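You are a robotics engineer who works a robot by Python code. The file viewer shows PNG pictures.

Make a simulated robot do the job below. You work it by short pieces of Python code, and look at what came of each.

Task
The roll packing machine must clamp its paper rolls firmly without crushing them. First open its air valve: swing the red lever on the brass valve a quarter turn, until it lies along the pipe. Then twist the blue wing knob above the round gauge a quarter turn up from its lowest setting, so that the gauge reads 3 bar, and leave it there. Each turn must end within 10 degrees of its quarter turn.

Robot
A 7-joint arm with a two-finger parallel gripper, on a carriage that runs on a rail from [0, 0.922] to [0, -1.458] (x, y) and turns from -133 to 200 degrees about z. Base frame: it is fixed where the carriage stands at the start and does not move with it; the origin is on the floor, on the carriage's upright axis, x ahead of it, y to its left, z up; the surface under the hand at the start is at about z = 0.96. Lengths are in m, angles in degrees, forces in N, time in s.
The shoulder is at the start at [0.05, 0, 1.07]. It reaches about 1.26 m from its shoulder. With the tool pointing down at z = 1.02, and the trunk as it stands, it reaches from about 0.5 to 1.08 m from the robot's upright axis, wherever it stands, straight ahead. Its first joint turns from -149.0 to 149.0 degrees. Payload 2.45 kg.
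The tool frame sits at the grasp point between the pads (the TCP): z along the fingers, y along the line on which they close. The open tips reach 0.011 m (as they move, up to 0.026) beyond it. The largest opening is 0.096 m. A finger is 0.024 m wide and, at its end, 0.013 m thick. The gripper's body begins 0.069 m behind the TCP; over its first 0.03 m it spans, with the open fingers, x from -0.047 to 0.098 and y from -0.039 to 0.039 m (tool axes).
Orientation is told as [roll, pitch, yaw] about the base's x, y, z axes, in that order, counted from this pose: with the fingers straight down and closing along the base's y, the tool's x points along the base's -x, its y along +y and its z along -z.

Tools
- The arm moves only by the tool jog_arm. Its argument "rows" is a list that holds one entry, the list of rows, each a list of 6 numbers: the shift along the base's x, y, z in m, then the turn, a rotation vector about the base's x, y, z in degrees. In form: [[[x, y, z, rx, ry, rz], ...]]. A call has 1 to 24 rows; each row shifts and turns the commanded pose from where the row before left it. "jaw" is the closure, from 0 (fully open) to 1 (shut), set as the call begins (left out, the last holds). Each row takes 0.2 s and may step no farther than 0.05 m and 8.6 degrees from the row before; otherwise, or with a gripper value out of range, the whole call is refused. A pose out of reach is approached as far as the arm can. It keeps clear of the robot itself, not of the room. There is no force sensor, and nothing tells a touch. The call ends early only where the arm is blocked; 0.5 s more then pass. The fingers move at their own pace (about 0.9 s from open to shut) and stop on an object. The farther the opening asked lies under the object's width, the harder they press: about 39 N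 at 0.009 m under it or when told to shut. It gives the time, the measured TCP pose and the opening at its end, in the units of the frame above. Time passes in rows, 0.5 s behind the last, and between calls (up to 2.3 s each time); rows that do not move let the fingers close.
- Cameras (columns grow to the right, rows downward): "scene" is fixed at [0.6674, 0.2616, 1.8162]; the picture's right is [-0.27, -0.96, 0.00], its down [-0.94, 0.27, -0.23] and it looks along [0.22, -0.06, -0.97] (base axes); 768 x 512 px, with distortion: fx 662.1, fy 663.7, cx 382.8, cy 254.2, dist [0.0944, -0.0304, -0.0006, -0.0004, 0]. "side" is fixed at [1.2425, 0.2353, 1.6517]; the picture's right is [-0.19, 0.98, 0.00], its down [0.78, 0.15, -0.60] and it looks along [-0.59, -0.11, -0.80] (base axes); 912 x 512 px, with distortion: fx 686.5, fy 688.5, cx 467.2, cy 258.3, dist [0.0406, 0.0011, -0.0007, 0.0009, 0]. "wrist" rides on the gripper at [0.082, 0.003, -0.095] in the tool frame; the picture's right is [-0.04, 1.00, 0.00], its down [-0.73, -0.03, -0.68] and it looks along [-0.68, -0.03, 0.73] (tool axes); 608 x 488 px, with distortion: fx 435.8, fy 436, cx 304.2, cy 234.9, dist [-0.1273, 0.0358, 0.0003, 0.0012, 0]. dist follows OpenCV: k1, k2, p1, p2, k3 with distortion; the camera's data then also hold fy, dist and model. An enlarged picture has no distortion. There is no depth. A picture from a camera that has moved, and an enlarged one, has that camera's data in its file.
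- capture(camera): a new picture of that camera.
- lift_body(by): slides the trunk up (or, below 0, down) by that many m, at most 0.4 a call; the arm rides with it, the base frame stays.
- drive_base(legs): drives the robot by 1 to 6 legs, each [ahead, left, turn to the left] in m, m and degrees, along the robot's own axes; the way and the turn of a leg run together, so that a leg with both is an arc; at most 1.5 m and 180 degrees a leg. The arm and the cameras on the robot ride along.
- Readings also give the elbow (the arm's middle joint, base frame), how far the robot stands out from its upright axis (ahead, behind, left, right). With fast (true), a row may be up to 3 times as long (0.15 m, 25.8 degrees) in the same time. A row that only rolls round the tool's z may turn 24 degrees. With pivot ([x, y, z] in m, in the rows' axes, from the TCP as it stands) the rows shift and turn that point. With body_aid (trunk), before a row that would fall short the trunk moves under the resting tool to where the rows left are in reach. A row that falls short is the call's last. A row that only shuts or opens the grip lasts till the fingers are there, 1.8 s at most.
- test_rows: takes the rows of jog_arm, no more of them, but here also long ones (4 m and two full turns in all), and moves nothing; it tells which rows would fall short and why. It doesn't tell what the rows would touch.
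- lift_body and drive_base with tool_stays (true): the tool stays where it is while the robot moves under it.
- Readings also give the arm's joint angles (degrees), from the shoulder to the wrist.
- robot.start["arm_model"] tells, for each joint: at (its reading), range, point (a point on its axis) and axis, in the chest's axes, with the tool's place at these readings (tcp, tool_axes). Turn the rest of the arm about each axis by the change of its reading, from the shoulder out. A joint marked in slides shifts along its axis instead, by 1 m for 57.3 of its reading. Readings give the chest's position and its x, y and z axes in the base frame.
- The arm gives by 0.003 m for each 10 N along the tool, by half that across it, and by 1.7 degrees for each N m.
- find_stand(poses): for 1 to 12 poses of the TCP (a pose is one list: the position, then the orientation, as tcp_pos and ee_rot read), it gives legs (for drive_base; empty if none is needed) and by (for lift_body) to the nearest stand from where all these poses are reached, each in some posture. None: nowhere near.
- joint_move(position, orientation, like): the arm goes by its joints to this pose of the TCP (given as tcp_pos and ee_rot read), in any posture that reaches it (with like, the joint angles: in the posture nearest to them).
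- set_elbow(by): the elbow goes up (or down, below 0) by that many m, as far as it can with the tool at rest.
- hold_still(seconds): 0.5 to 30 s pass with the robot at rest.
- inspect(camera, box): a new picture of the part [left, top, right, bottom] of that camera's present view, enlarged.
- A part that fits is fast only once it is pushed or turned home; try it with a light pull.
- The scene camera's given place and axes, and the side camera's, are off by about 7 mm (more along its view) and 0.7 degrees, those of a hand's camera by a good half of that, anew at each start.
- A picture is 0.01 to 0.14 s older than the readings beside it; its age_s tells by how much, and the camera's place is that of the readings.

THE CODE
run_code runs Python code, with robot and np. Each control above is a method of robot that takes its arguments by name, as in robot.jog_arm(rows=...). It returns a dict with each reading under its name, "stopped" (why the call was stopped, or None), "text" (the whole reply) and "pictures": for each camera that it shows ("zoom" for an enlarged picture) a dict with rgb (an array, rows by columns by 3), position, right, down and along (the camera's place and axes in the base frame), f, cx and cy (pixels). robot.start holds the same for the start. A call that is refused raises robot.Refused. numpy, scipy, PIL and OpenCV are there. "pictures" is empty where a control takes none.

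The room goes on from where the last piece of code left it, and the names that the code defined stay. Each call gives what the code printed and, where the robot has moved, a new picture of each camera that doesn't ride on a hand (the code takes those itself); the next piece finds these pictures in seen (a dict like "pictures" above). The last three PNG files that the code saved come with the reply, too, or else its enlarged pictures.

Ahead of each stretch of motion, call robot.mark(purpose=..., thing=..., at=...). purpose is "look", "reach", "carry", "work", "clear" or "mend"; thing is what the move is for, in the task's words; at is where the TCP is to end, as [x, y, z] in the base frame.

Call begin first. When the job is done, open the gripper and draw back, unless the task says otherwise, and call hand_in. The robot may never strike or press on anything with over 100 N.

Request:
begin()

```text
The code runs in /workdir/runs/start0.
clock: 0.0
tcp_pos: [0.9111, -0.0659, 1.1507]
ee_rot: [0.0, -0.1, 0.0]
grip_width: 0.0962
joint angles: [4.4, 109.0, 13.0, 13.0, 0.0, -109.0, -4.4]
elbow: [0.8174, -0.0612, 1.3347]
trunk travel left (down, up): [-0.575, 0.135]
robot x, y, heading: [0.0009, -0.0009, 0.2]
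stands out: [0.958, 0.218, 1.132, 1.668]
chest position: [-0.0006, 0.0001, 1.0696]
chest axes: [[1.0, 0.0, 0.0], [0.0, 1.0, 0.0], [0.0, 0.0, 1.0]]
at 0 s; pictures: scene, side
```

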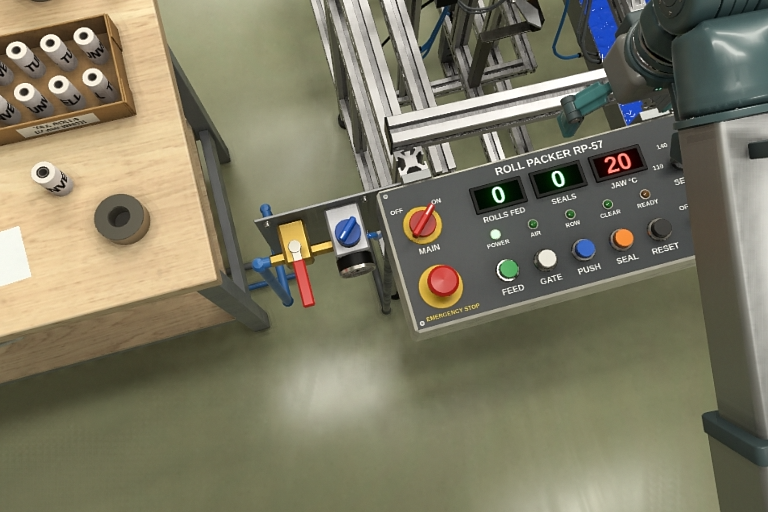

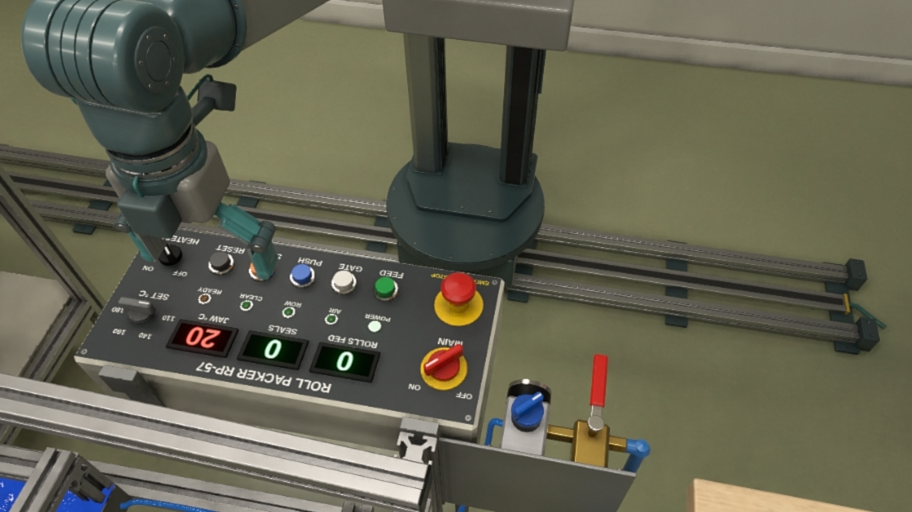

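```python
import numpy as np, cv2
from PIL import Image
print({k:v for k,v in robot.start.items() if k not in('pictures','text')})
print(robot.start['pictures'].keys())
a=robot.inspect(camera='scene',box=[240,190,400,320])
b=robot.inspect(camera='side',box=[480,340,670,490])
w=robot.capture(camera='wrist')
print(a['text']);print(b['text']);print(w['text'])
for r in (a,b,w):
    for k,p in r['pictures'].items(): print(k,{kk:(vv if kk!='rgb' else vv.shape) for kk,vv in p.items()})
Image.fromarray(a['pictures']['zoom']['rgb']).save('a.png')
Image.fromarray(b['pictures']['zoom']['rgb']).save('b.png')
Image.fromarray(w['pictures']['wrist']['rgb']).save('w.png')
```

```text
{'stopped': None, 'clock': 0.0, 'tcp_pos': [0.9111, -0.0659, 1.1507], 'ee_rot': [0.0, -0.1, 0.0], 'grip_width': 0.0962, 'joint angles': [4.4, 109.0, 13.0, 13.0, 0.0, -109.0, -4.4], 'elbow': [0.8174, -0.0612, 1.3347], 'trunk travel left (down, up)': [-0.575, 0.135], 'robot x, y, heading': [0.0009, -0.0009, 0.2], 'stands out': [0.958, 0.218, 1.132, 1.668], 'chest position': [-0.0006, 0.0001, 1.0696], 'chest axes': [[1.0, 0.0, 0.0], [0.0, 1.0, 0.0], [0.0, 0.0, 1.0]], 'arm_model': {'at': [4.43, 108.99, 12.98, 12.98, 0.0, -108.99, -4.43], 'range': [[-147.0, 147.0], [38.0, 138.0], [0.0, 17.0], [0.0, 17.0], [-164.0, 164.0], [-115.0, 115.0], [-172.0, 172.0]], 'point': [[0.05, 0.0, -0.13], [0.05, 0.0, 0.0], [0.5842, -0.0414, 0.1844], [0.8167, -0.0594, 0.2646], [0.8167, -0.0594, 0.2646], [0.9109, -0.0667, 0.2971], [0.9109, -0.0667, 0.2321]], 'axis': [[0.0, 0.0, -1.0], [-0.0773, -0.997, 0.0], [0.9428, -0.0731, 0.3254], [0.9428, -0.0731, 0.3254], [0.9428, -0.0731, 0.3254], [-0.0773, -0.997, 0.0], [0.0, 0.0, -1.0]], 'slides': [False, False, True, True, False, False, False], 'tcp': [0.9109, -0.0667, 0.0805], 'tool_axes':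 [[-1.0, 0.0, 0.0], [0.0, 1.0, 0.0], [0.0, 0.0, -1.0]]}}
dict_keys(['scene', 'wrist', 'side'])
3.95 times; it has an f, cx and cy of its own
3.45 times; it has an f, cx and cy of its own
taken
zoom {'position': array([0.6674, 0.2616, 1.8162]), 'right': array([-0.2744, -0.9616,  0.    ]), 'down': array([-0.9353,  0.2669, -0.2324]), 'along': array([ 0.2235, -0.0638, -0.9726]), 'f': 2615.0, 'cx': 630.5, 'cy': 252.7, 'age_s': 0.094, 'rgb': (512, 768, 3)}
zoom {'position': array([1.2425, 0.2353, 1.6517]), 'right': array([-0.1881,  0.9822,  0.    ]), 'down': array([ 0.7845,  0.1502, -0.6017]), 'along': array([-0.591 , -0.1132, -0.7987]), 'f': 2367.1, 'cx': 86.0, 'cy': -279.8, 'age_s': 0.117, 'rgb': (514, 912, 3)}
wrist {'position': array([ 0.8275, -0.0642,  1.2446]), 'right': array([ 0.0403,  0.9992, -0.0012]), 'down': array([ 0.7337, -0.0288,  0.679 ]), 'along': array([ 0.6783, -0.0283, -0.7342]), 'f': 435.8, 'cx': 304.2, 'cy': 234.9, 'fy': 436.0, 'dist': array([-0.1273,  0.0358,  0.0003,  0.0012,  0.    ]), 'model': 'radial', 'age_s': 0.105, 'rgb': (488, 608, 3)}
at 0 s; pictures: a.png, b.png, w.png
```

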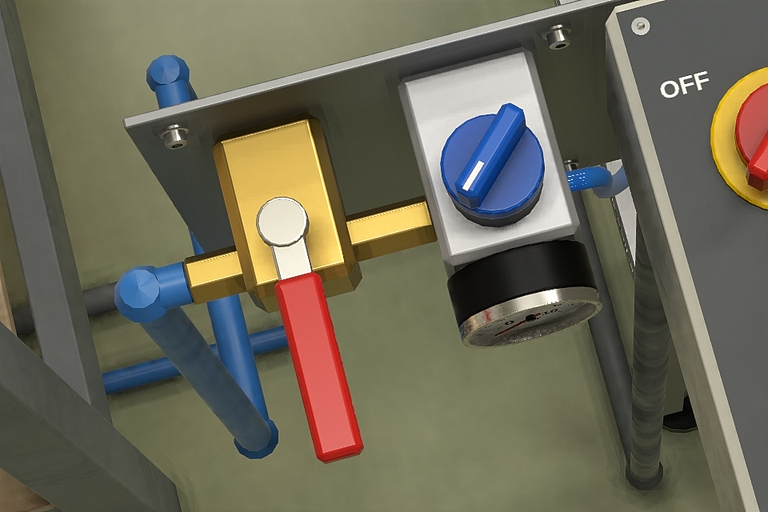

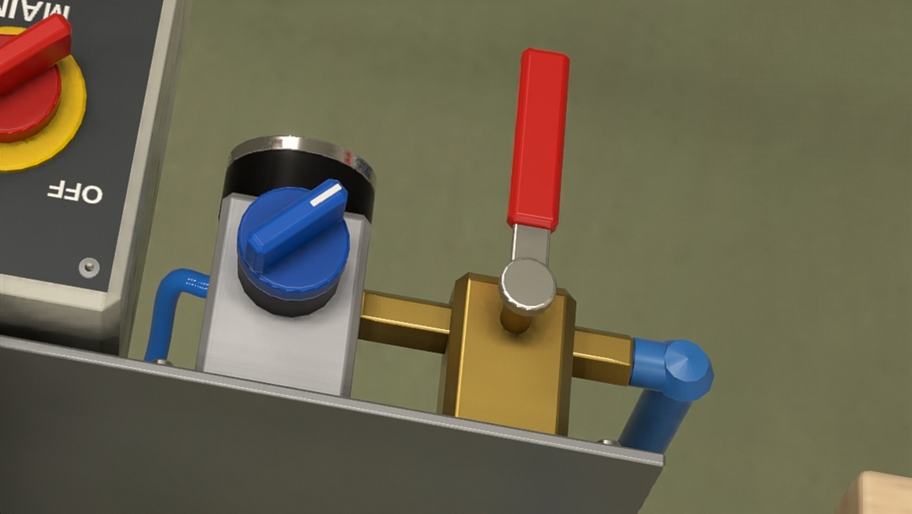

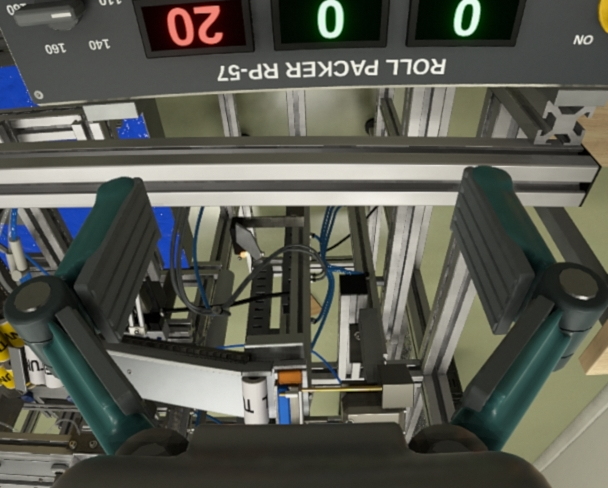

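```python
Z={}
Z['sl']=robot.inspect(camera='scene',box=[250,218,340,313])['pictures']['zoom']
Z['dl']=robot.inspect(camera='side',box=[540,347,670,447])['pictures']['zoom']
Z['sk']=robot.inspect(camera='scene',box=[300,200,400,285])['pictures']['zoom']
Z['dk']=robot.inspect(camera='side',box=[470,372,590,460])['pictures']['zoom']
for k,p in Z.items():
    print(k,p['f'],p['cx'],p['cy'],p['rgb'].shape)
    Image.fromarray(p['rgb']).save(k+'.png')
A=a['pictures']['zoom'];B=b['pictures']['zoom']
```

```text
sl 3582.5 857.5 195.0 (512, 768, 3)
dl 3545.8 -252.5 -455.2 (514, 912, 3)
sk 4002.8 581.7 326.4 (512, 768, 3)
dk 4033.0 88.1 -664.7 (514, 912, 3)
at 0 s; pictures: dl.png, sk.png, dk.png
```

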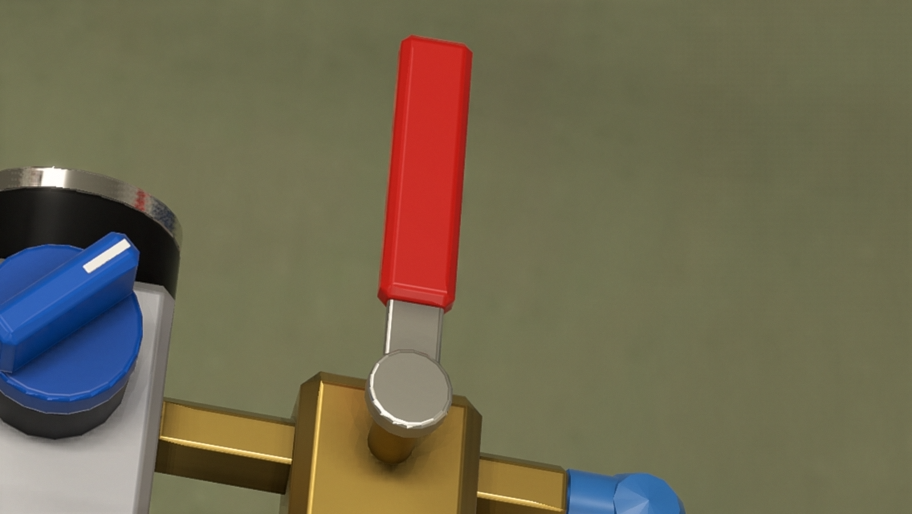

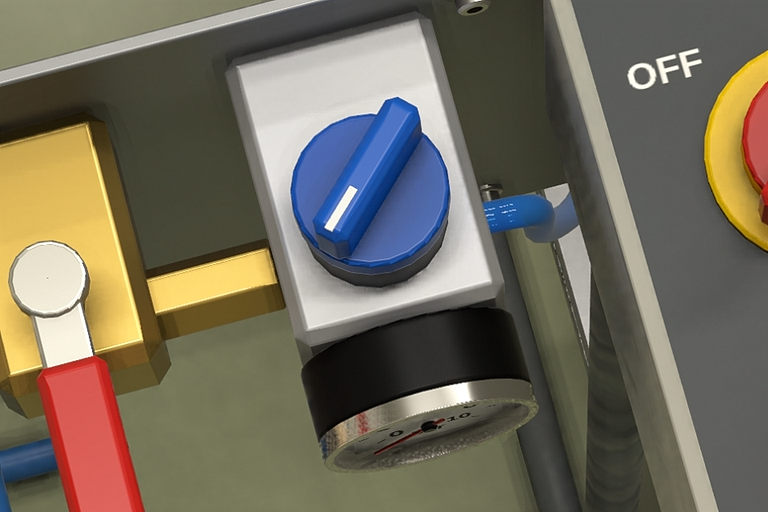

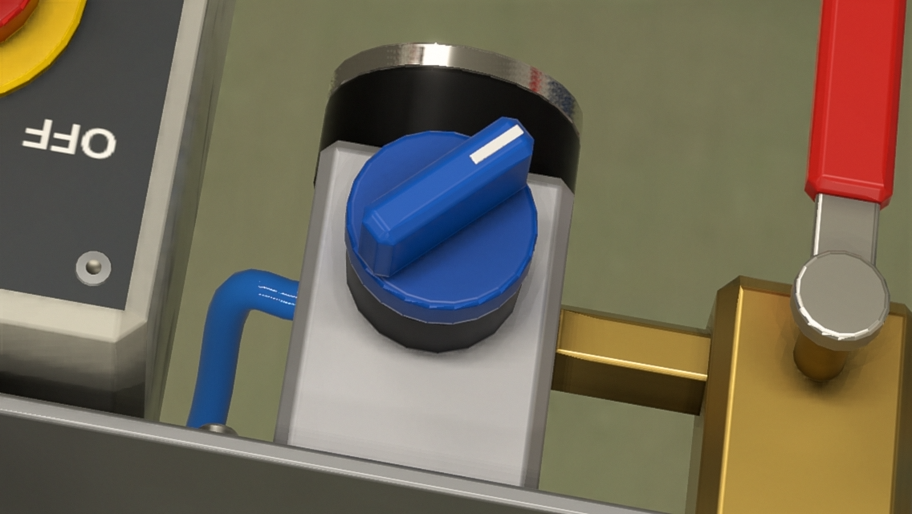

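View /workdir/runs/start0/sl.png

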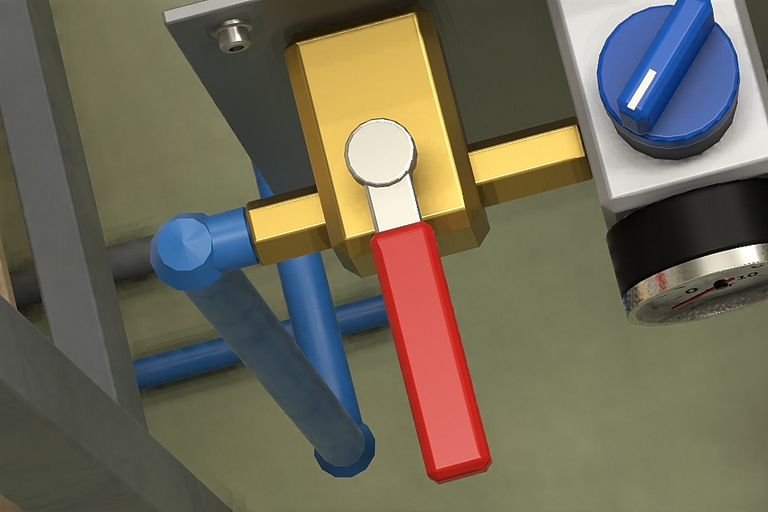

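```python
def ray(p,u,v):
    if 'dist' in p and p['dist'] is not None:
        K=np.array([[p['f'],0,p['cx']],[0,p.get('fy',p['f']),p['cy']],[0,0,1]])
        x,y=cv2.undistortPoints(np.array([[[u,v]]],float),K,np.array(p['dist'],float))[0,0]
    else:
        x=(u-p['cx'])/p['f'];y=(v-p['cy'])/p['f']
    d=np.array(p['right'])*x+np.array(p['down'])*y+np.array(p['along'])
    return np.array(p['position'],float),d/np.linalg.norm(d)
def tri(*obs):
    M=np.zeros((3,3));bb=np.zeros(3);R=[]
    for o in obs:
        c,d=ray(*o);P=np.eye(3)-np.outer(d,d);M+=P;bb+=P@c;R.append((c,P))
    X=np.linalg.solve(M,bb)
    return X,[round(float(np.linalg.norm(P@(X-c))),4) for c,P in R]
def onz(p,u,v,z):
    c,d=ray(p,u,v);return c+d*(z-c[2])/d[2]
def proj(p,X):
    X=np.array(X,float)-np.array(p['position']);x=X@np.array(p['right']);y=X@np.array(p['down']);z=X@np.array(p['along'])
    x/=z;y/=z
    if 'dist' in p and p['dist'] is not None:
        k1,k2,p1,p2,k3=p['dist'];r2=x*x+y*y;s=1+k1*r2+k2*r2*r2
        x,y=x*s+2*p1*x*y+p2*(r2+2*x*x),y*s+p1*(r2+2*y*y)+2*p2*x*y
    return np.array([p['f']*x+p['cx'],p.get('fy',p['f'])*y+p['cy']])
np.set_printoptions(precision=4,suppress=True)
pts={
'hub':((Z['sl'],380,151),(Z['dl'],409,389)),
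'tip':((Z['sl'],460,470),(Z['dl'],436,44)),
'redstart':((Z['sl'],402,232),(Z['dl'],417,289)),
'mark_out':((Z['sk'],329,228),(Z['dk'],519,129)),
'mark_in':((Z['sk'],353,188),(Z['dk'],474,159)),
'wing_back':((Z['sk'],400,104),(Z['dk'],376,221)),
'elbow':((A,138,291),(B,686,361)),
'plate_corner':((A,125,123),(B,664,462)),
'screw_panel':((A,641,26),(B,89,267)),
'reg_corner1':((Z['sk'],307,331),(Z['dk'],563,183)),
'reg_corner2':((Z['sk'],492,285),(Z['dk'],335,147)),
}
P={}
for k,o in pts.items():
    P[k],e=tri(*o);print(k,P[k],e)
```

```text
hub [0.9119 0.3158 0.9428] [0.0008, 0.0008]
tip [0.8278 0.3159 0.9432] [0.0015, 0.0015]
redstart [0.8896 0.3155 0.9449] [0.0009, 0.0009]
mark_out [0.9    0.2522 0.9638] [0.0009, 0.0009]
mark_in [0.9074 0.2447 0.9635] [0.0009, 0.0009]
wing_back [0.9231 0.2292 0.9637] [0.0013, 0.0013]
elbow [0.9114 0.3736 0.9048] [0.0012, 0.0012]
plate_corner [0.9612 0.3604 0.9416] [0.0002, 0.0002]
screw_panel [0.9402 0.1792 0.9602] [0.0008, 0.0008]
reg_corner1 [0.8891 0.263  0.9222] [0.0009, 0.0009]
reg_corner2 [0.8886 0.2186 0.9194] [0.0014, 0.0014]
at 0 s; pictures: none, as the robot has not moved
```

```python
S0=robot.start['pictures']['scene'];D0=robot.start['pictures']['side'];W0=w['pictures']['wrist']
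print({k:v for k,v in S0.items() if k!='rgb'})
print('post',tri((S0,412,162),(D0,417,441)))
print('post w',tri((S0,412,162),(W0,566,124)), tri((D0,417,441),(W0,566,124)))
print('estop',tri((S0,443,279),(D0,458,287)))
print('main',tri((S0,424,217),(D0,444,358)))
Z['s2']=robot.inspect(camera='scene',box=[360,80,480,200])['pictures']['zoom']
Z['d2']=robot.inspect(camera='side',box=[350,400,500,510])['pictures']['zoom']
Image.fromarray(Z['s2']['rgb']).save('s2.png');Image.fromarray(Z['d2']['rgb']).save('d2.png')
print(robot.test_rows(rows=[[[-0.061,0.382,-0.1,0,0,0],[0,0,-0.1,0,0,0],[0.062,0.062,0,0,0,-90],[0,0,0.06,0,0,0],[0,-0.138,0,0,0,45],[0,0,-0.04,0,0,0],[0,0,0,0,0,-90],[0,0,0.12,0,0,0]]])['text'])
```

```text
{'position': array([0.6674, 0.2616, 1.8162]), 'right': array([-0.2744, -0.9616,  0.    ]), 'down': array([-0.9353,  0.2669, -0.2324]), 'along': array([ 0.2235, -0.0638, -0.9726]), 'f': 662.1, 'cx': 382.8, 'cy': 254.2, 'fy': 663.7, 'dist': array([ 0.0944, -0.0304, -0.0006, -0.0004,  0.    ]), 'model': 'radial', 'age_s': 0.094}
post (array([0.9768, 0.1314, 0.963 ]), [0.0004, 0.0004])
post w (array([0.984 , 0.1294, 0.954 ]), [0.0038, 0.0038]) (array([0.9803, 0.1274, 0.9632]), [0.0049, 0.0049])
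estop (array([0.8035, 0.1423, 1.0007]), [0.0019, 0.0019])
main (array([0.8904, 0.1422, 0.9896]), [0.0001, 0.0001])
every row is in reach
at 0 s; pictures: scene, side, s2.png, d2.png
```

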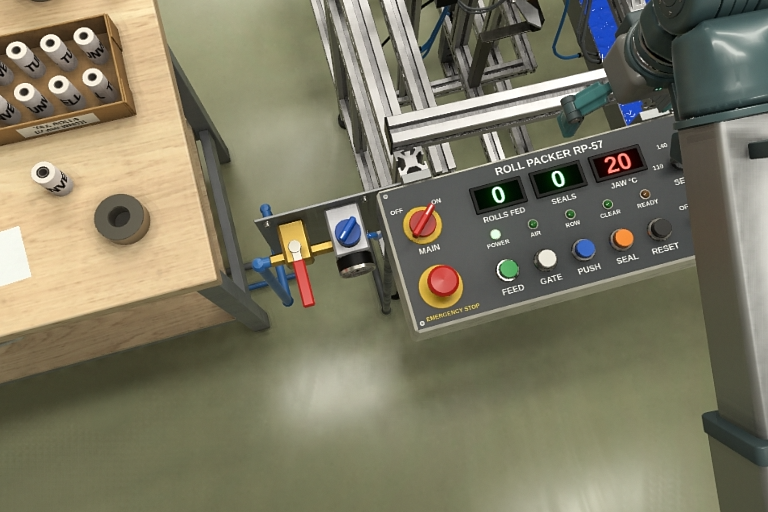

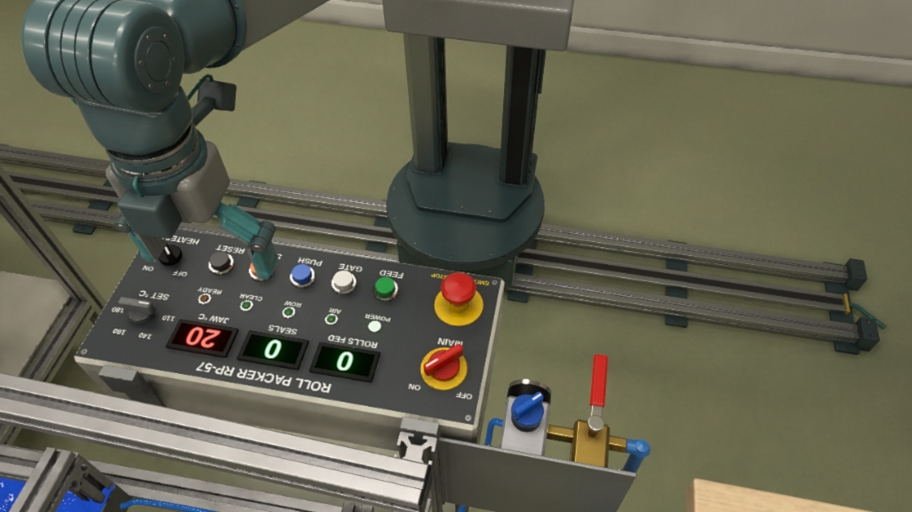

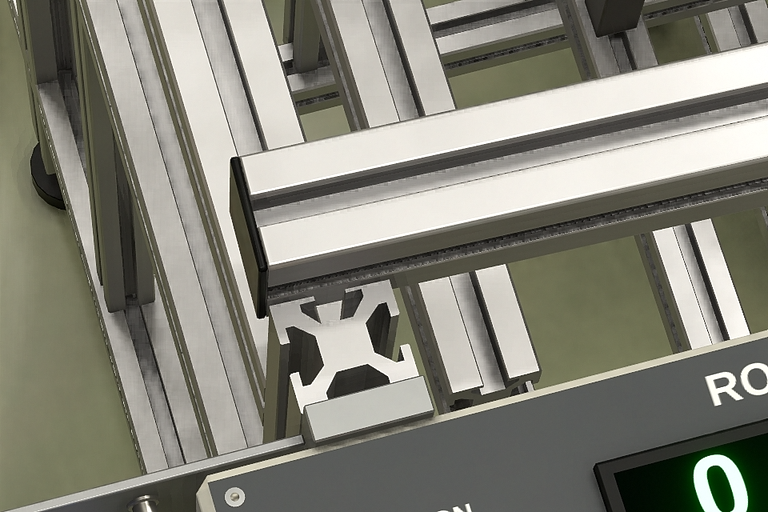

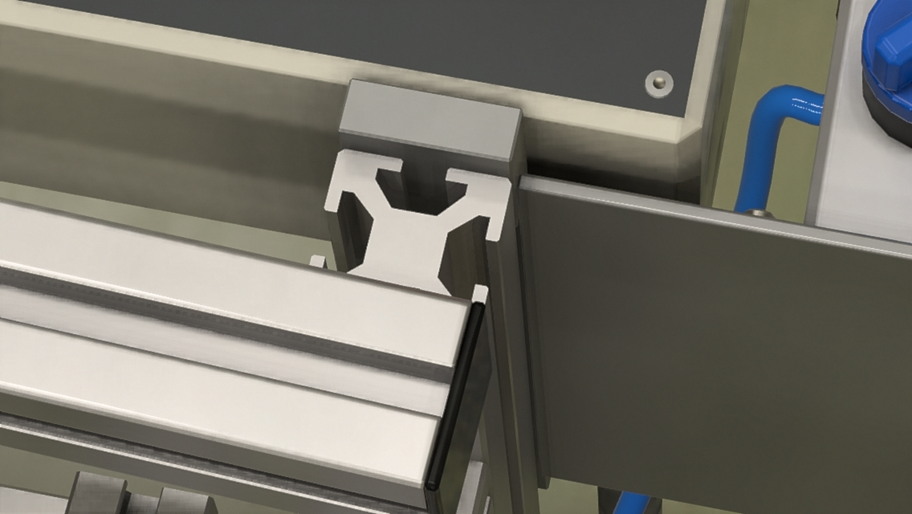

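```python
from scipy.spatial.transform import Rotation as Rot
cmd={'p':np.array([0.9111,-0.0659,1.1507]),'yaw':0.0}
def show(r):
    print({k:r[k] for k in ('stopped','clock','tcp_pos','ee_rot','grip_width','joint angles') if k in r})
def bez(ctrl,n,ease=True):
    ctrl=np.array(ctrl,float)
    t=np.linspace(0,1,400)
    def ev(t):
        c=ctrl.copy()
        while len(c)>1:c=(1-t)*c[:-1]+t*c[1:]
        return c[0]
    C=np.array([ev(x) for x in t]);s=np.r_[0,np.cumsum(np.linalg.norm(np.diff(C,axis=0),axis=1))]
    u=np.linspace(0,1,n+1)
    if ease:u=0.5*u+0.5*(0.5-0.5*np.cos(np.pi*u))
    return np.array([[np.interp(x*s[-1],s,C[:,i]) for i in range(3)] for x in u]),u
def mkrows(pp,yy):
    return [[*map(float,pp[i+1]-pp[i]),0.,0.,float(yy[i+1]-yy[i])] for i in range(len(pp)-1)]
goal=np.array([0.847,0.316,1.005])
pp,u=bez([cmd['p'],[0.86,0.2,1.15],[0.847,0.316,1.11],goal],13)
rows=mkrows(pp,np.zeros(len(pp)))
print(pp, max(np.linalg.norm(r[:3]) for r in rows))
robot.mark(purpose='reach',thing='red lever on the brass valve',at=[0.847,0.316,0.95])
r=robot.jog_arm(rows=[rows],jaw=0.5);show(r)
cmd['p']=goal
W1=robot.capture(camera='wrist')['pictures']['wrist']
Image.fromarray(cv2.resize(W1['rgb'],None,fx=2,fy=2,interpolation=cv2.INTER_CUBIC)).save('w1.png')
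```

```text
[[ 0.9111 -0.0659  1.1507]
 [ 0.9072 -0.0455  1.1506]
 [ 0.9021 -0.0188  1.1501]
 [ 0.8961  0.0137  1.1491]
 [ 0.8893  0.051   1.1472]
 [ 0.882   0.0919  1.1439]
 [ 0.8745  0.135   1.1386]
 [ 0.8673  0.1786  1.1305]
 [ 0.8606  0.2204  1.1185]
 [ 0.8549  0.258   1.1015]
 [ 0.8506  0.2879  1.0786]
 [ 0.8482  0.3065  1.0516]
 [ 0.8472  0.3144  1.0257]
 [ 0.847   0.316   1.005 ]] 0.04485447484425035
{'stopped': None, 'clock': 3.1, 'tcp_pos': [0.8452, 0.3179, 1.0035], 'ee_rot': [0.0, -0.1, 0.0], 'grip_width': 0.0477, 'joint angles': [-21.8, 100.0, 11.8, 11.8, 0.0, -100.0, 21.8]}
at 3 s; pictures: scene, side, w1.png
```

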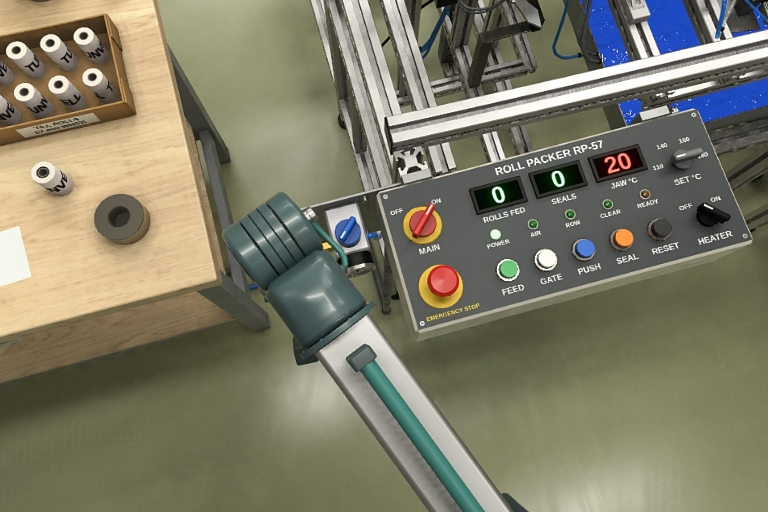

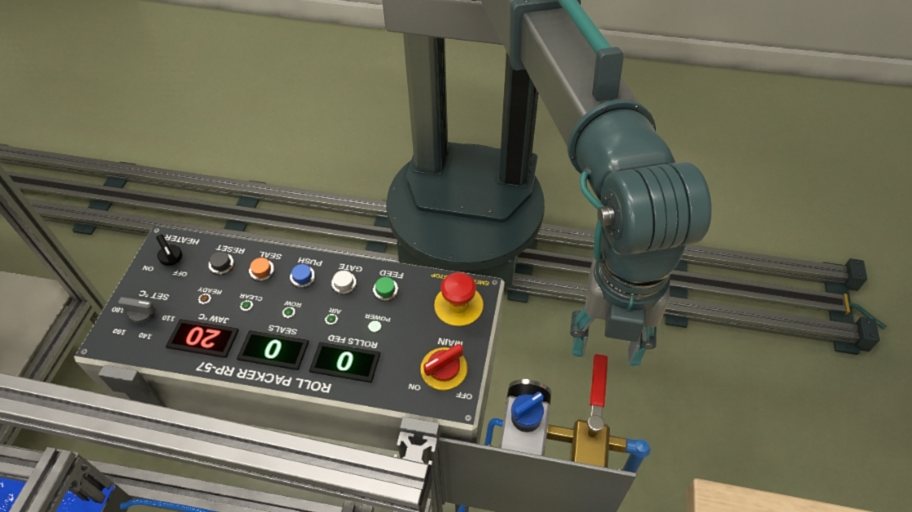

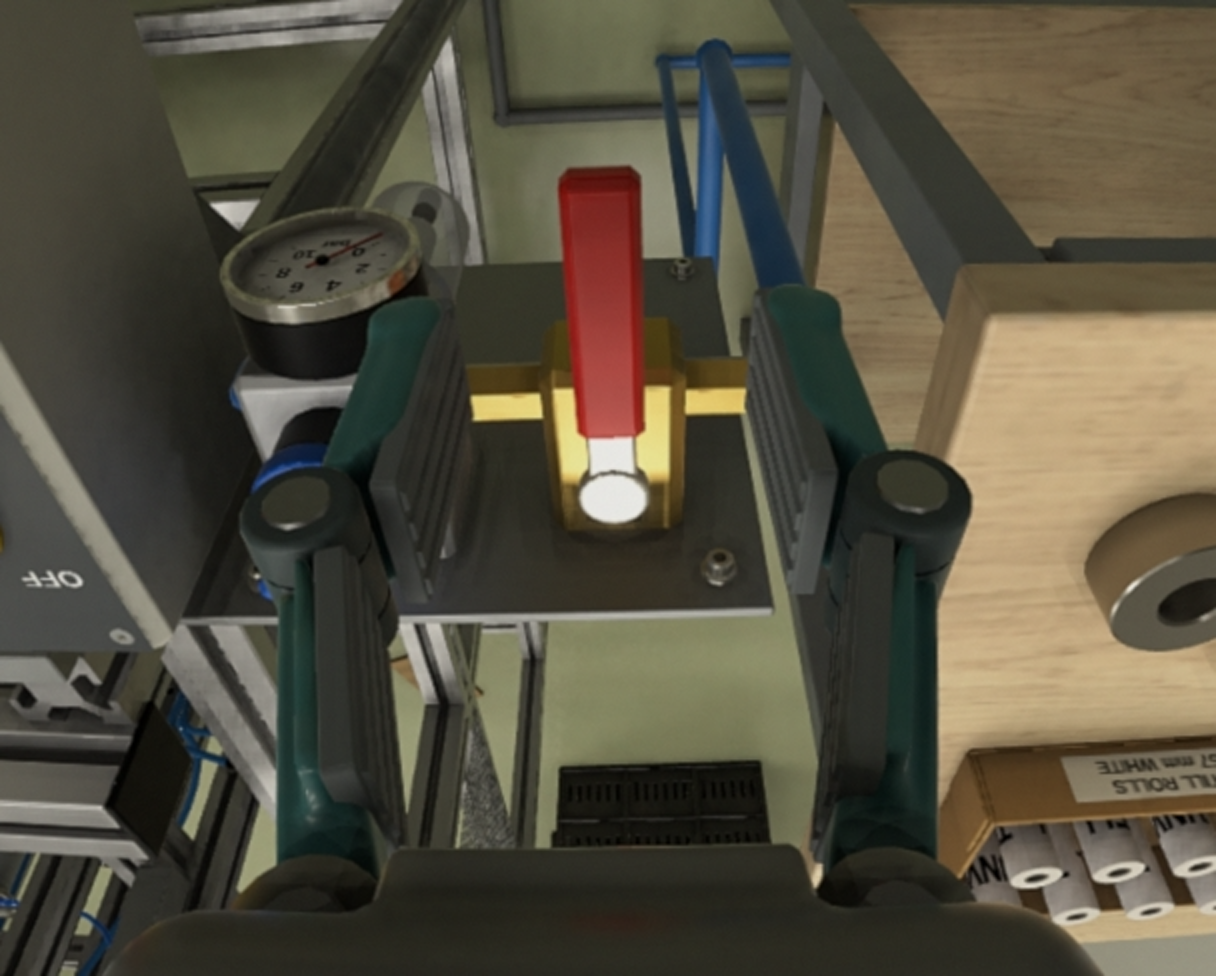

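```python
r0=robot.capture(camera='wrist');print({k:v for k,v in r0.items() if k not in('pictures',)})
W1=r0['pictures']['wrist']
print({k:v for k,v in W1.items() if k!='rgb'})
for k in ('hub','tip','redstart','plate_corner','screw_panel','reg_corner2'):print(k,proj(W1,P[k])*2+0.5)
wp={'hub':(613.5,497),'tip':(600,178),'redstart':(611,432),'plate_corner':(772,613),'screw_panel':(121,636)}
for k,(u,v) in wp.items():
    o=(W1,(u-.5)/2,(v-.5)/2)
    print(k,'all',tri(*pts[k],o),'w+scene',tri(pts[k][0],o),'w+side',tri(pts[k][1],o),'z',onz(*o,P[k][2]))
print('screw two wrist',tri((W1,60.3,317.8),(W0,38,95)))
Z['f']=robot.inspect(camera='side',box=[550,290,680,390])['pictures']['zoom']
Z['g0']=robot.inspect(camera='wrist',box=[100,90,230,190])['pictures']['zoom']
Image.fromarray(Z['f']['rgb']).save('f.png');Image.fromarray(Z['g0']['rgb']).save('g0.png')
```

```text
{'stopped': None, 'text': 'taken', 'taken': ''}
{'position': array([0.7627, 0.3209, 1.0987]), 'right': array([ 0.0401,  0.9992, -0.0007]), 'down': array([ 0.7333, -0.029 ,  0.6793]), 'along': array([ 0.6788, -0.0277, -0.7339]), 'f': 435.8, 'cx': 304.2, 'cy': 234.9, 'fy': 436.0, 'dist': array([-0.1273,  0.0358,  0.0003,  0.0012,  0.    ]), 'model': 'radial', 'age_s': 0.114}
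hub [612.8143 485.0898]
tip [596.9996 157.9884]
redstart [607.8381 421.0137]
plate_corner [774.407  601.6529]
screw_panel [114.3795 618.2847]
reg_corner2 [234.333  367.9688]
hub all (array([0.9124, 0.3157, 0.9453]), [0.0014, 0.0012, 0.0009]) w+scene (array([0.9103, 0.3161, 0.9487]), [0.0001, 0.0001]) w+side (array([0.9132, 0.3153, 0.9456]), [0.0006, 0.0006]) z [0.9161 0.3158 0.9428]
tip all (array([0.829 , 0.316 , 0.9461]), [0.0021, 0.0019, 0.0015]) w+scene (array([0.8253, 0.3167, 0.9577]), [0.0001, 0.0001]) w+side (array([0.83  , 0.3152, 0.9468]), [0.0012, 0.0012]) z [0.8318 0.3163 0.9432]
redstart all (array([0.8901, 0.3156, 0.947 ]), [0.0011, 0.0013, 0.001]) w+scene (array([0.8883, 0.3161, 0.9503]), [0.0001, 0.0001]) w+side (array([0.8908, 0.3152, 0.9472]), [0.0009, 0.0009]) z [0.8929 0.3161 0.9449]
plate_corner all (array([0.9616, 0.3599, 0.9444]), [0.0013, 0.0007, 0.0009]) w+scene (array([0.9595, 0.3595, 0.947 ]), [0.0006, 0.0006]) w+side (array([0.9625, 0.3596, 0.9448]), [0.0001, 0.0001]) z [0.9665 0.3602 0.9416]
screw_panel all (array([0.9412, 0.1801, 0.9635]), [0.002, 0.0016, 0.0022]) w+scene (array([0.9398, 0.1817, 0.9653]), [0.0018, 0.0018]) w+side (array([0.9427, 0.1799, 0.9641]), [0.0015, 0.0015]) z [0.9481 0.1775 0.9602]
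screw two wrist (array([ 0.9534, -0.0247,  0.9964]), [0.184, 0.184])
at 3 s; pictures: f.png, g0.png
```

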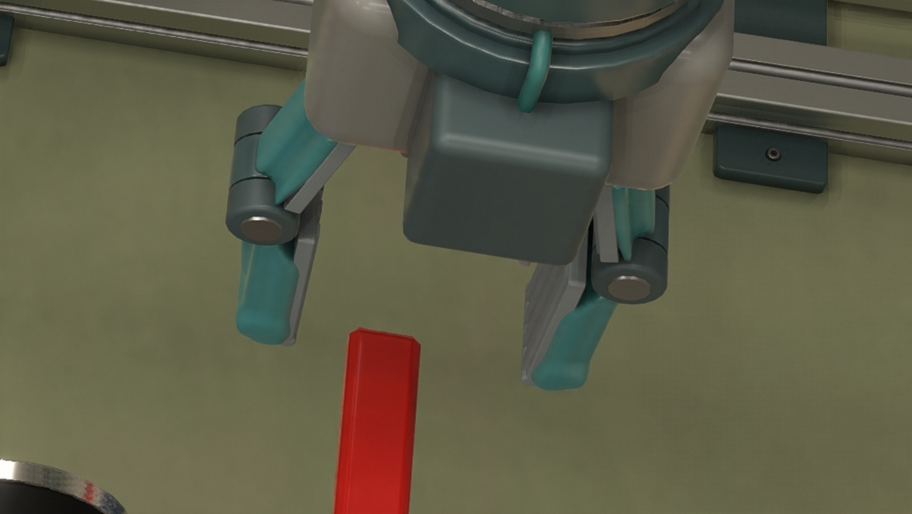

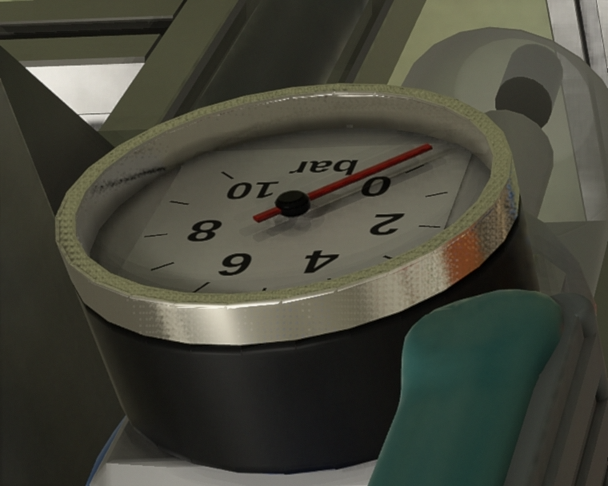

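```python
T=np.array([0.8452,0.3179,1.0035])
for dz in (0.02,0.023,0.026):
  for sy in(-1,1):
    print(dz,sy,'side +x',proj(Z['f'],T+[0.011,sy*0.0239,-dz]),'wrist -x',proj(W1,T+[-0.011,sy*0.0239,-dz])*2+.5,'wrist +x',proj(W1,T+[0.011,sy*0.0239,-dz])*2+.5)
Z['wf']=robot.inspect(camera='wrist',box=[170,120,450,320])['pictures']['zoom']
Image.fromarray(Z['wf']['rgb']).save('wf.png')
for dz in (0.02,0.023,0.026):
  for sy in(-1,1):
    print(dz,sy,'wf -x',proj(Z['wf'],T+[-0.011,sy*0.0239,-dz]),'wf +x',proj(Z['wf'],T+[0.011,sy*0.0239,-dz]))
```

```text
0.02 -1 side +x [307.5456 343.0215] wrist -x [454.4981 308.583 ] wrist +x [474.4096 418.2714]
0.02 1 side +x [533.7555 380.5885] wrist -x [764.3768 297.8876] wrist +x [754.4792 409.6329]
0.023 -1 side +x [305.6128 349.8622] wrist -x [457.0827 298.3303] wrist +x [476.4011 407.3126]
0.023 1 side +x [531.0883 387.3587] wrist -x [761.78   287.7179] wrist +x [752.3293 398.7061]
0.026 -1 side +x [303.6921 356.6598] wrist -x [459.5884 288.4193] wrist +x [478.3404 396.6745]
0.026 1 side +x [528.4381 394.086 ] wrist -x [759.2642 277.8914] wrist +x [750.2372 388.1027]
0.02 -1 wf -x [126.0188 102.8181] wf +x [148.1192 220.5617]
0.02 1 wf -x [457.9391  91.4061] wf +x [446.6178 211.3631]
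0.023 -1 wf -x [128.7115  91.7571] wf +x [150.2232 208.8777]
0.023 1 wf -x [455.2331  80.423 ] wf +x [444.3484 199.7111]
0.026 -1 wf -x [131.3185  81.0486] wf +x [152.2668 197.5297]
0.026 1 wf -x [452.6141  69.7931] wf +x [442.1449 188.397 ]
at 3 s; pictures: wf.png
```

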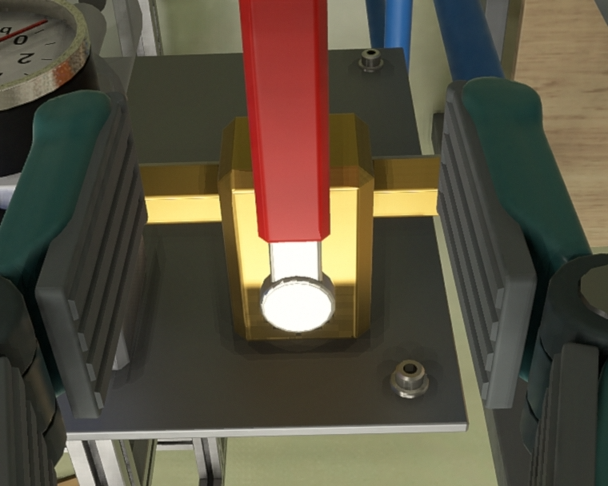

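```python
robot.mark(purpose='reach',thing='red lever on the brass valve',at=[0.846,0.317,0.948])
dz=[-0.012,-0.019,-0.016,-0.009]
r=robot.jog_arm(rows=[[[0,-0.0001,d,0,0,0] for d in dz]]);show(r)
r=robot.jog_arm(rows=[[[0,0,0,0,0,0]]],jaw=1.0);show(r)
W2=robot.capture(camera='wrist')['pictures']['wrist']
Image.fromarray(cv2.resize(W2['rgb'],None,fx=2,fy=2,interpolation=cv2.INTER_CUBIC)).save('w2.png')
Z['f2']=robot.inspect(camera='side',box=[530,330,690,470])['pictures']['zoom']
Image.fromarray(Z['f2']['rgb']).save('f2.png')
```

```text
{'stopped': None, 'clock': 4.4, 'tcp_pos': [0.8463, 0.3166, 0.9472], 'ee_rot': [0.0, -0.1, 0.0], 'grip_width': 0.0477, 'joint angles': [-21.7, 96.3, 11.5, 11.5, 0.0, -96.3, 21.7]}
{'stopped': None, 'clock': 5.4, 'tcp_pos': [0.8464, 0.3171, 0.947], 'ee_rot': [0.0, -0.1, 0.0], 'grip_width': 0.0157, 'joint angles': [-21.7, 96.3, 11.5, 11.5, 0.0, -96.3, 21.7]}
at 5 s; pictures: scene, side, w2.png, f2.png
```

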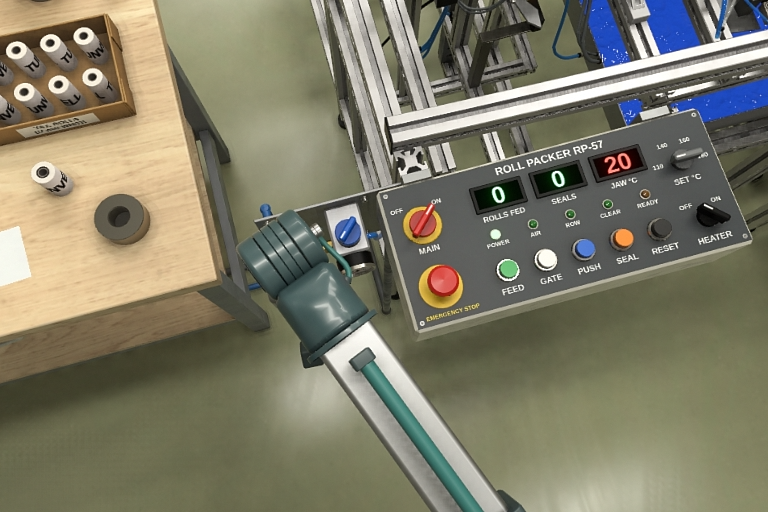

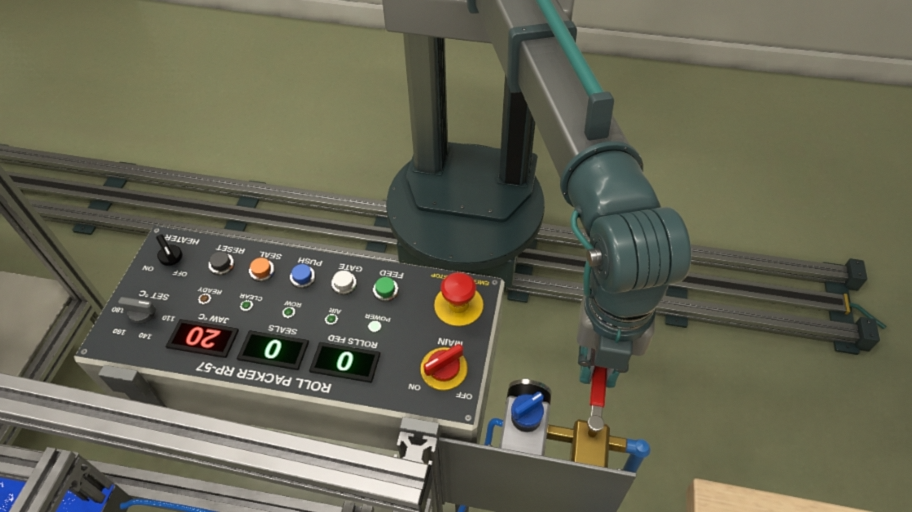

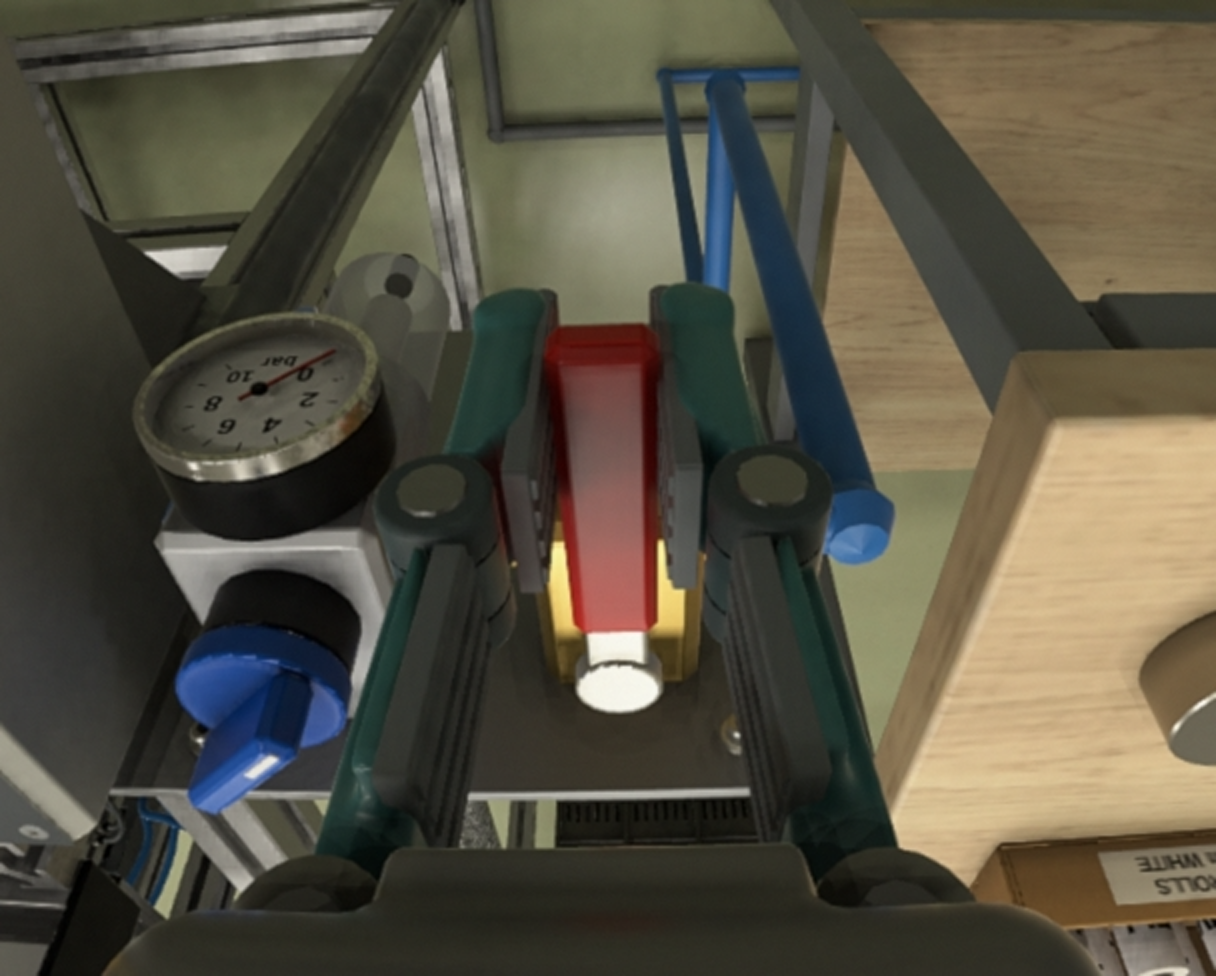

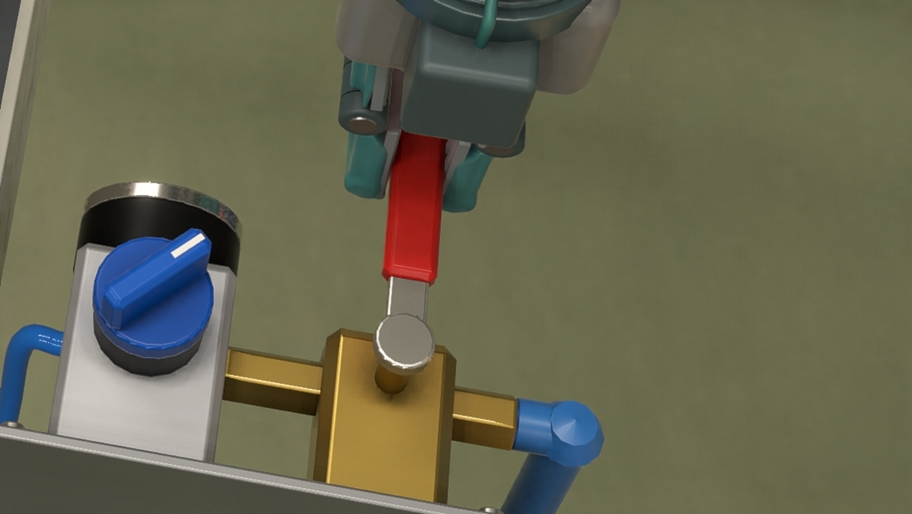

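```python
h=lambda p,u,v:(p,(u-.5)/2,(v-.5)/2)
print('hub 2 wrist',tri(h(W1,613.5,497),h(W2,619.5,686)))
print('hub all',tri(h(W1,613.5,497),h(W2,619.5,686),*pts['hub']))
print('hub side+w2',tri(h(W2,619.5,686),pts['hub'][1]))
print('elbow',tri(h(W2,858,540),*pts['elbow']))
print('table corner',tri(h(W1,987,314),h(W2,1056,421),(S0,219,281)))
print('tape',tri(h(W1,1195,600),(S0,119,217)))
print('mark_out',tri(h(W2,275,757),*pts['mark_out']))
print('mark_in',tri(h(W2,249,776),*pts['mark_in']))
Z['wk']=robot.inspect(camera='wrist',box=[60,270,220,420])['pictures']['zoom']
Z['g1']=robot.inspect(camera='wrist',box=[55,140,210,270])['pictures']['zoom']
Image.fromarray(Z['wk']['rgb']).save('wk.png');Image.fromarray(Z['g1']['rgb']).save('g1.png')
```

```text
hub 2 wrist (array([0.9145, 0.3156, 0.9444]), [0.0002, 0.0002])
hub all (array([0.9124, 0.3156, 0.9455]), [0.0007, 0.0002, 0.0014, 0.0012])
hub side+w2 (array([0.9131, 0.3151, 0.9453]), [0.0004, 0.0004])
elbow (array([0.9121, 0.3723, 0.9076]), [0.002, 0.0025, 0.0006])
table corner (array([0.9151, 0.4371, 0.8639]), [0.0012, 0.0019, 0.0031])
tape (array([1.0386, 0.55  , 0.8877]), [0.0012, 0.0012])
mark_out (array([0.9007, 0.2529, 0.9664]), [0.0018, 0.0015, 0.0017])
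mark_in (array([0.9082, 0.2454, 0.9663]), [0.0018, 0.0015, 0.0016])
at 5 s; pictures: wk.png, g1.png
```

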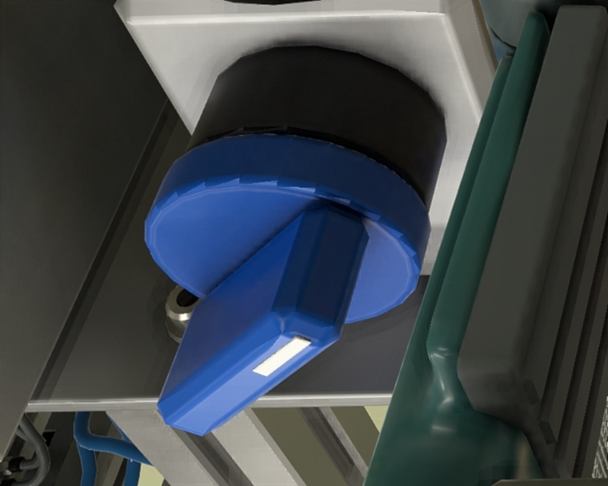

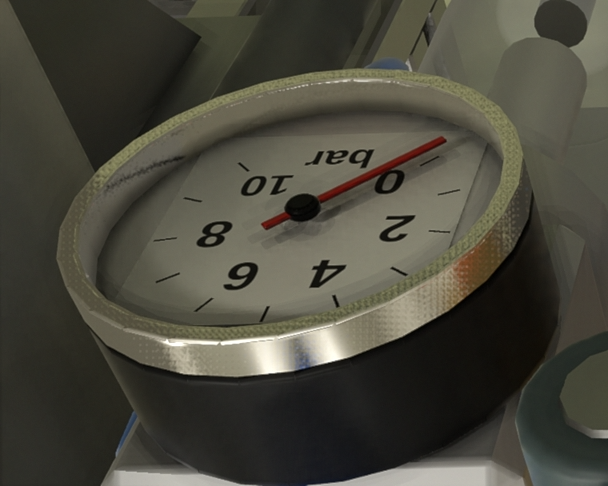

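```python
ang=np.array([3,5.5,7.5,8,8,8,8,8,8,8,7.5,5.5,3,2.]);print(ang.sum())
robot.mark(purpose='work',thing='red lever on the brass valve',at=[0.913,0.3835,0.947])
r=robot.jog_arm(rows=[[[0,0,0,0,0,-float(x)] for x in ang]],pivot=[0.0666,-0.0003,0.0]);show(r);print(r['text'])
W3=robot.capture(camera='wrist')['pictures']['wrist']
Image.fromarray(cv2.resize(W3['rgb'],None,fx=2,fy=2,interpolation=cv2.INTER_CUBIC)).save('w3.png')
Z['f3']=robot.inspect(camera='side',box=[500,350,720,500])['pictures']['zoom']
Image.fromarray(Z['f3']['rgb']).save('f3.png')
```

```text
90.0
{'stopped': None, 'clock': 8.6, 'tcp_pos': [0.9142, 0.3854, 0.9477], 'ee_rot': [0.2, 0.1, -89.3], 'grip_width': 0.0157, 'joint angles': [-24.0, 95.8, 14.0, 14.0, 0.0, -95.5, 113.3]}
clock: 8.6
tcp_pos: [0.9142, 0.3854, 0.9477]
ee_rot: [0.2, 0.1, -89.3]
grip_width: 0.0157
joint angles: [-24.0, 95.8, 14.0, 14.0, 0.0, -95.5, 113.3]
elbow: [0.8214, 0.3435, 1.1571]
joints allow a turn about the tool's z of: [50.0, -280.0]
trunk travel left (down, up): [-0.575, 0.135]
robot x, y, heading: [0.0009, -0.0009, 0.2]
stands out: [0.963, 0.219, 1.132, 1.668]
chest position: [0.0006, 0.0016, 1.0696]
chest axes: [[1.0, 0.0002, -0.0003], [-0.0002, 1.0, -0.0007], [0.0003, 0.0007, 1.0]]
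at 9 s; pictures: scene, side, w3.png, f3.png
```

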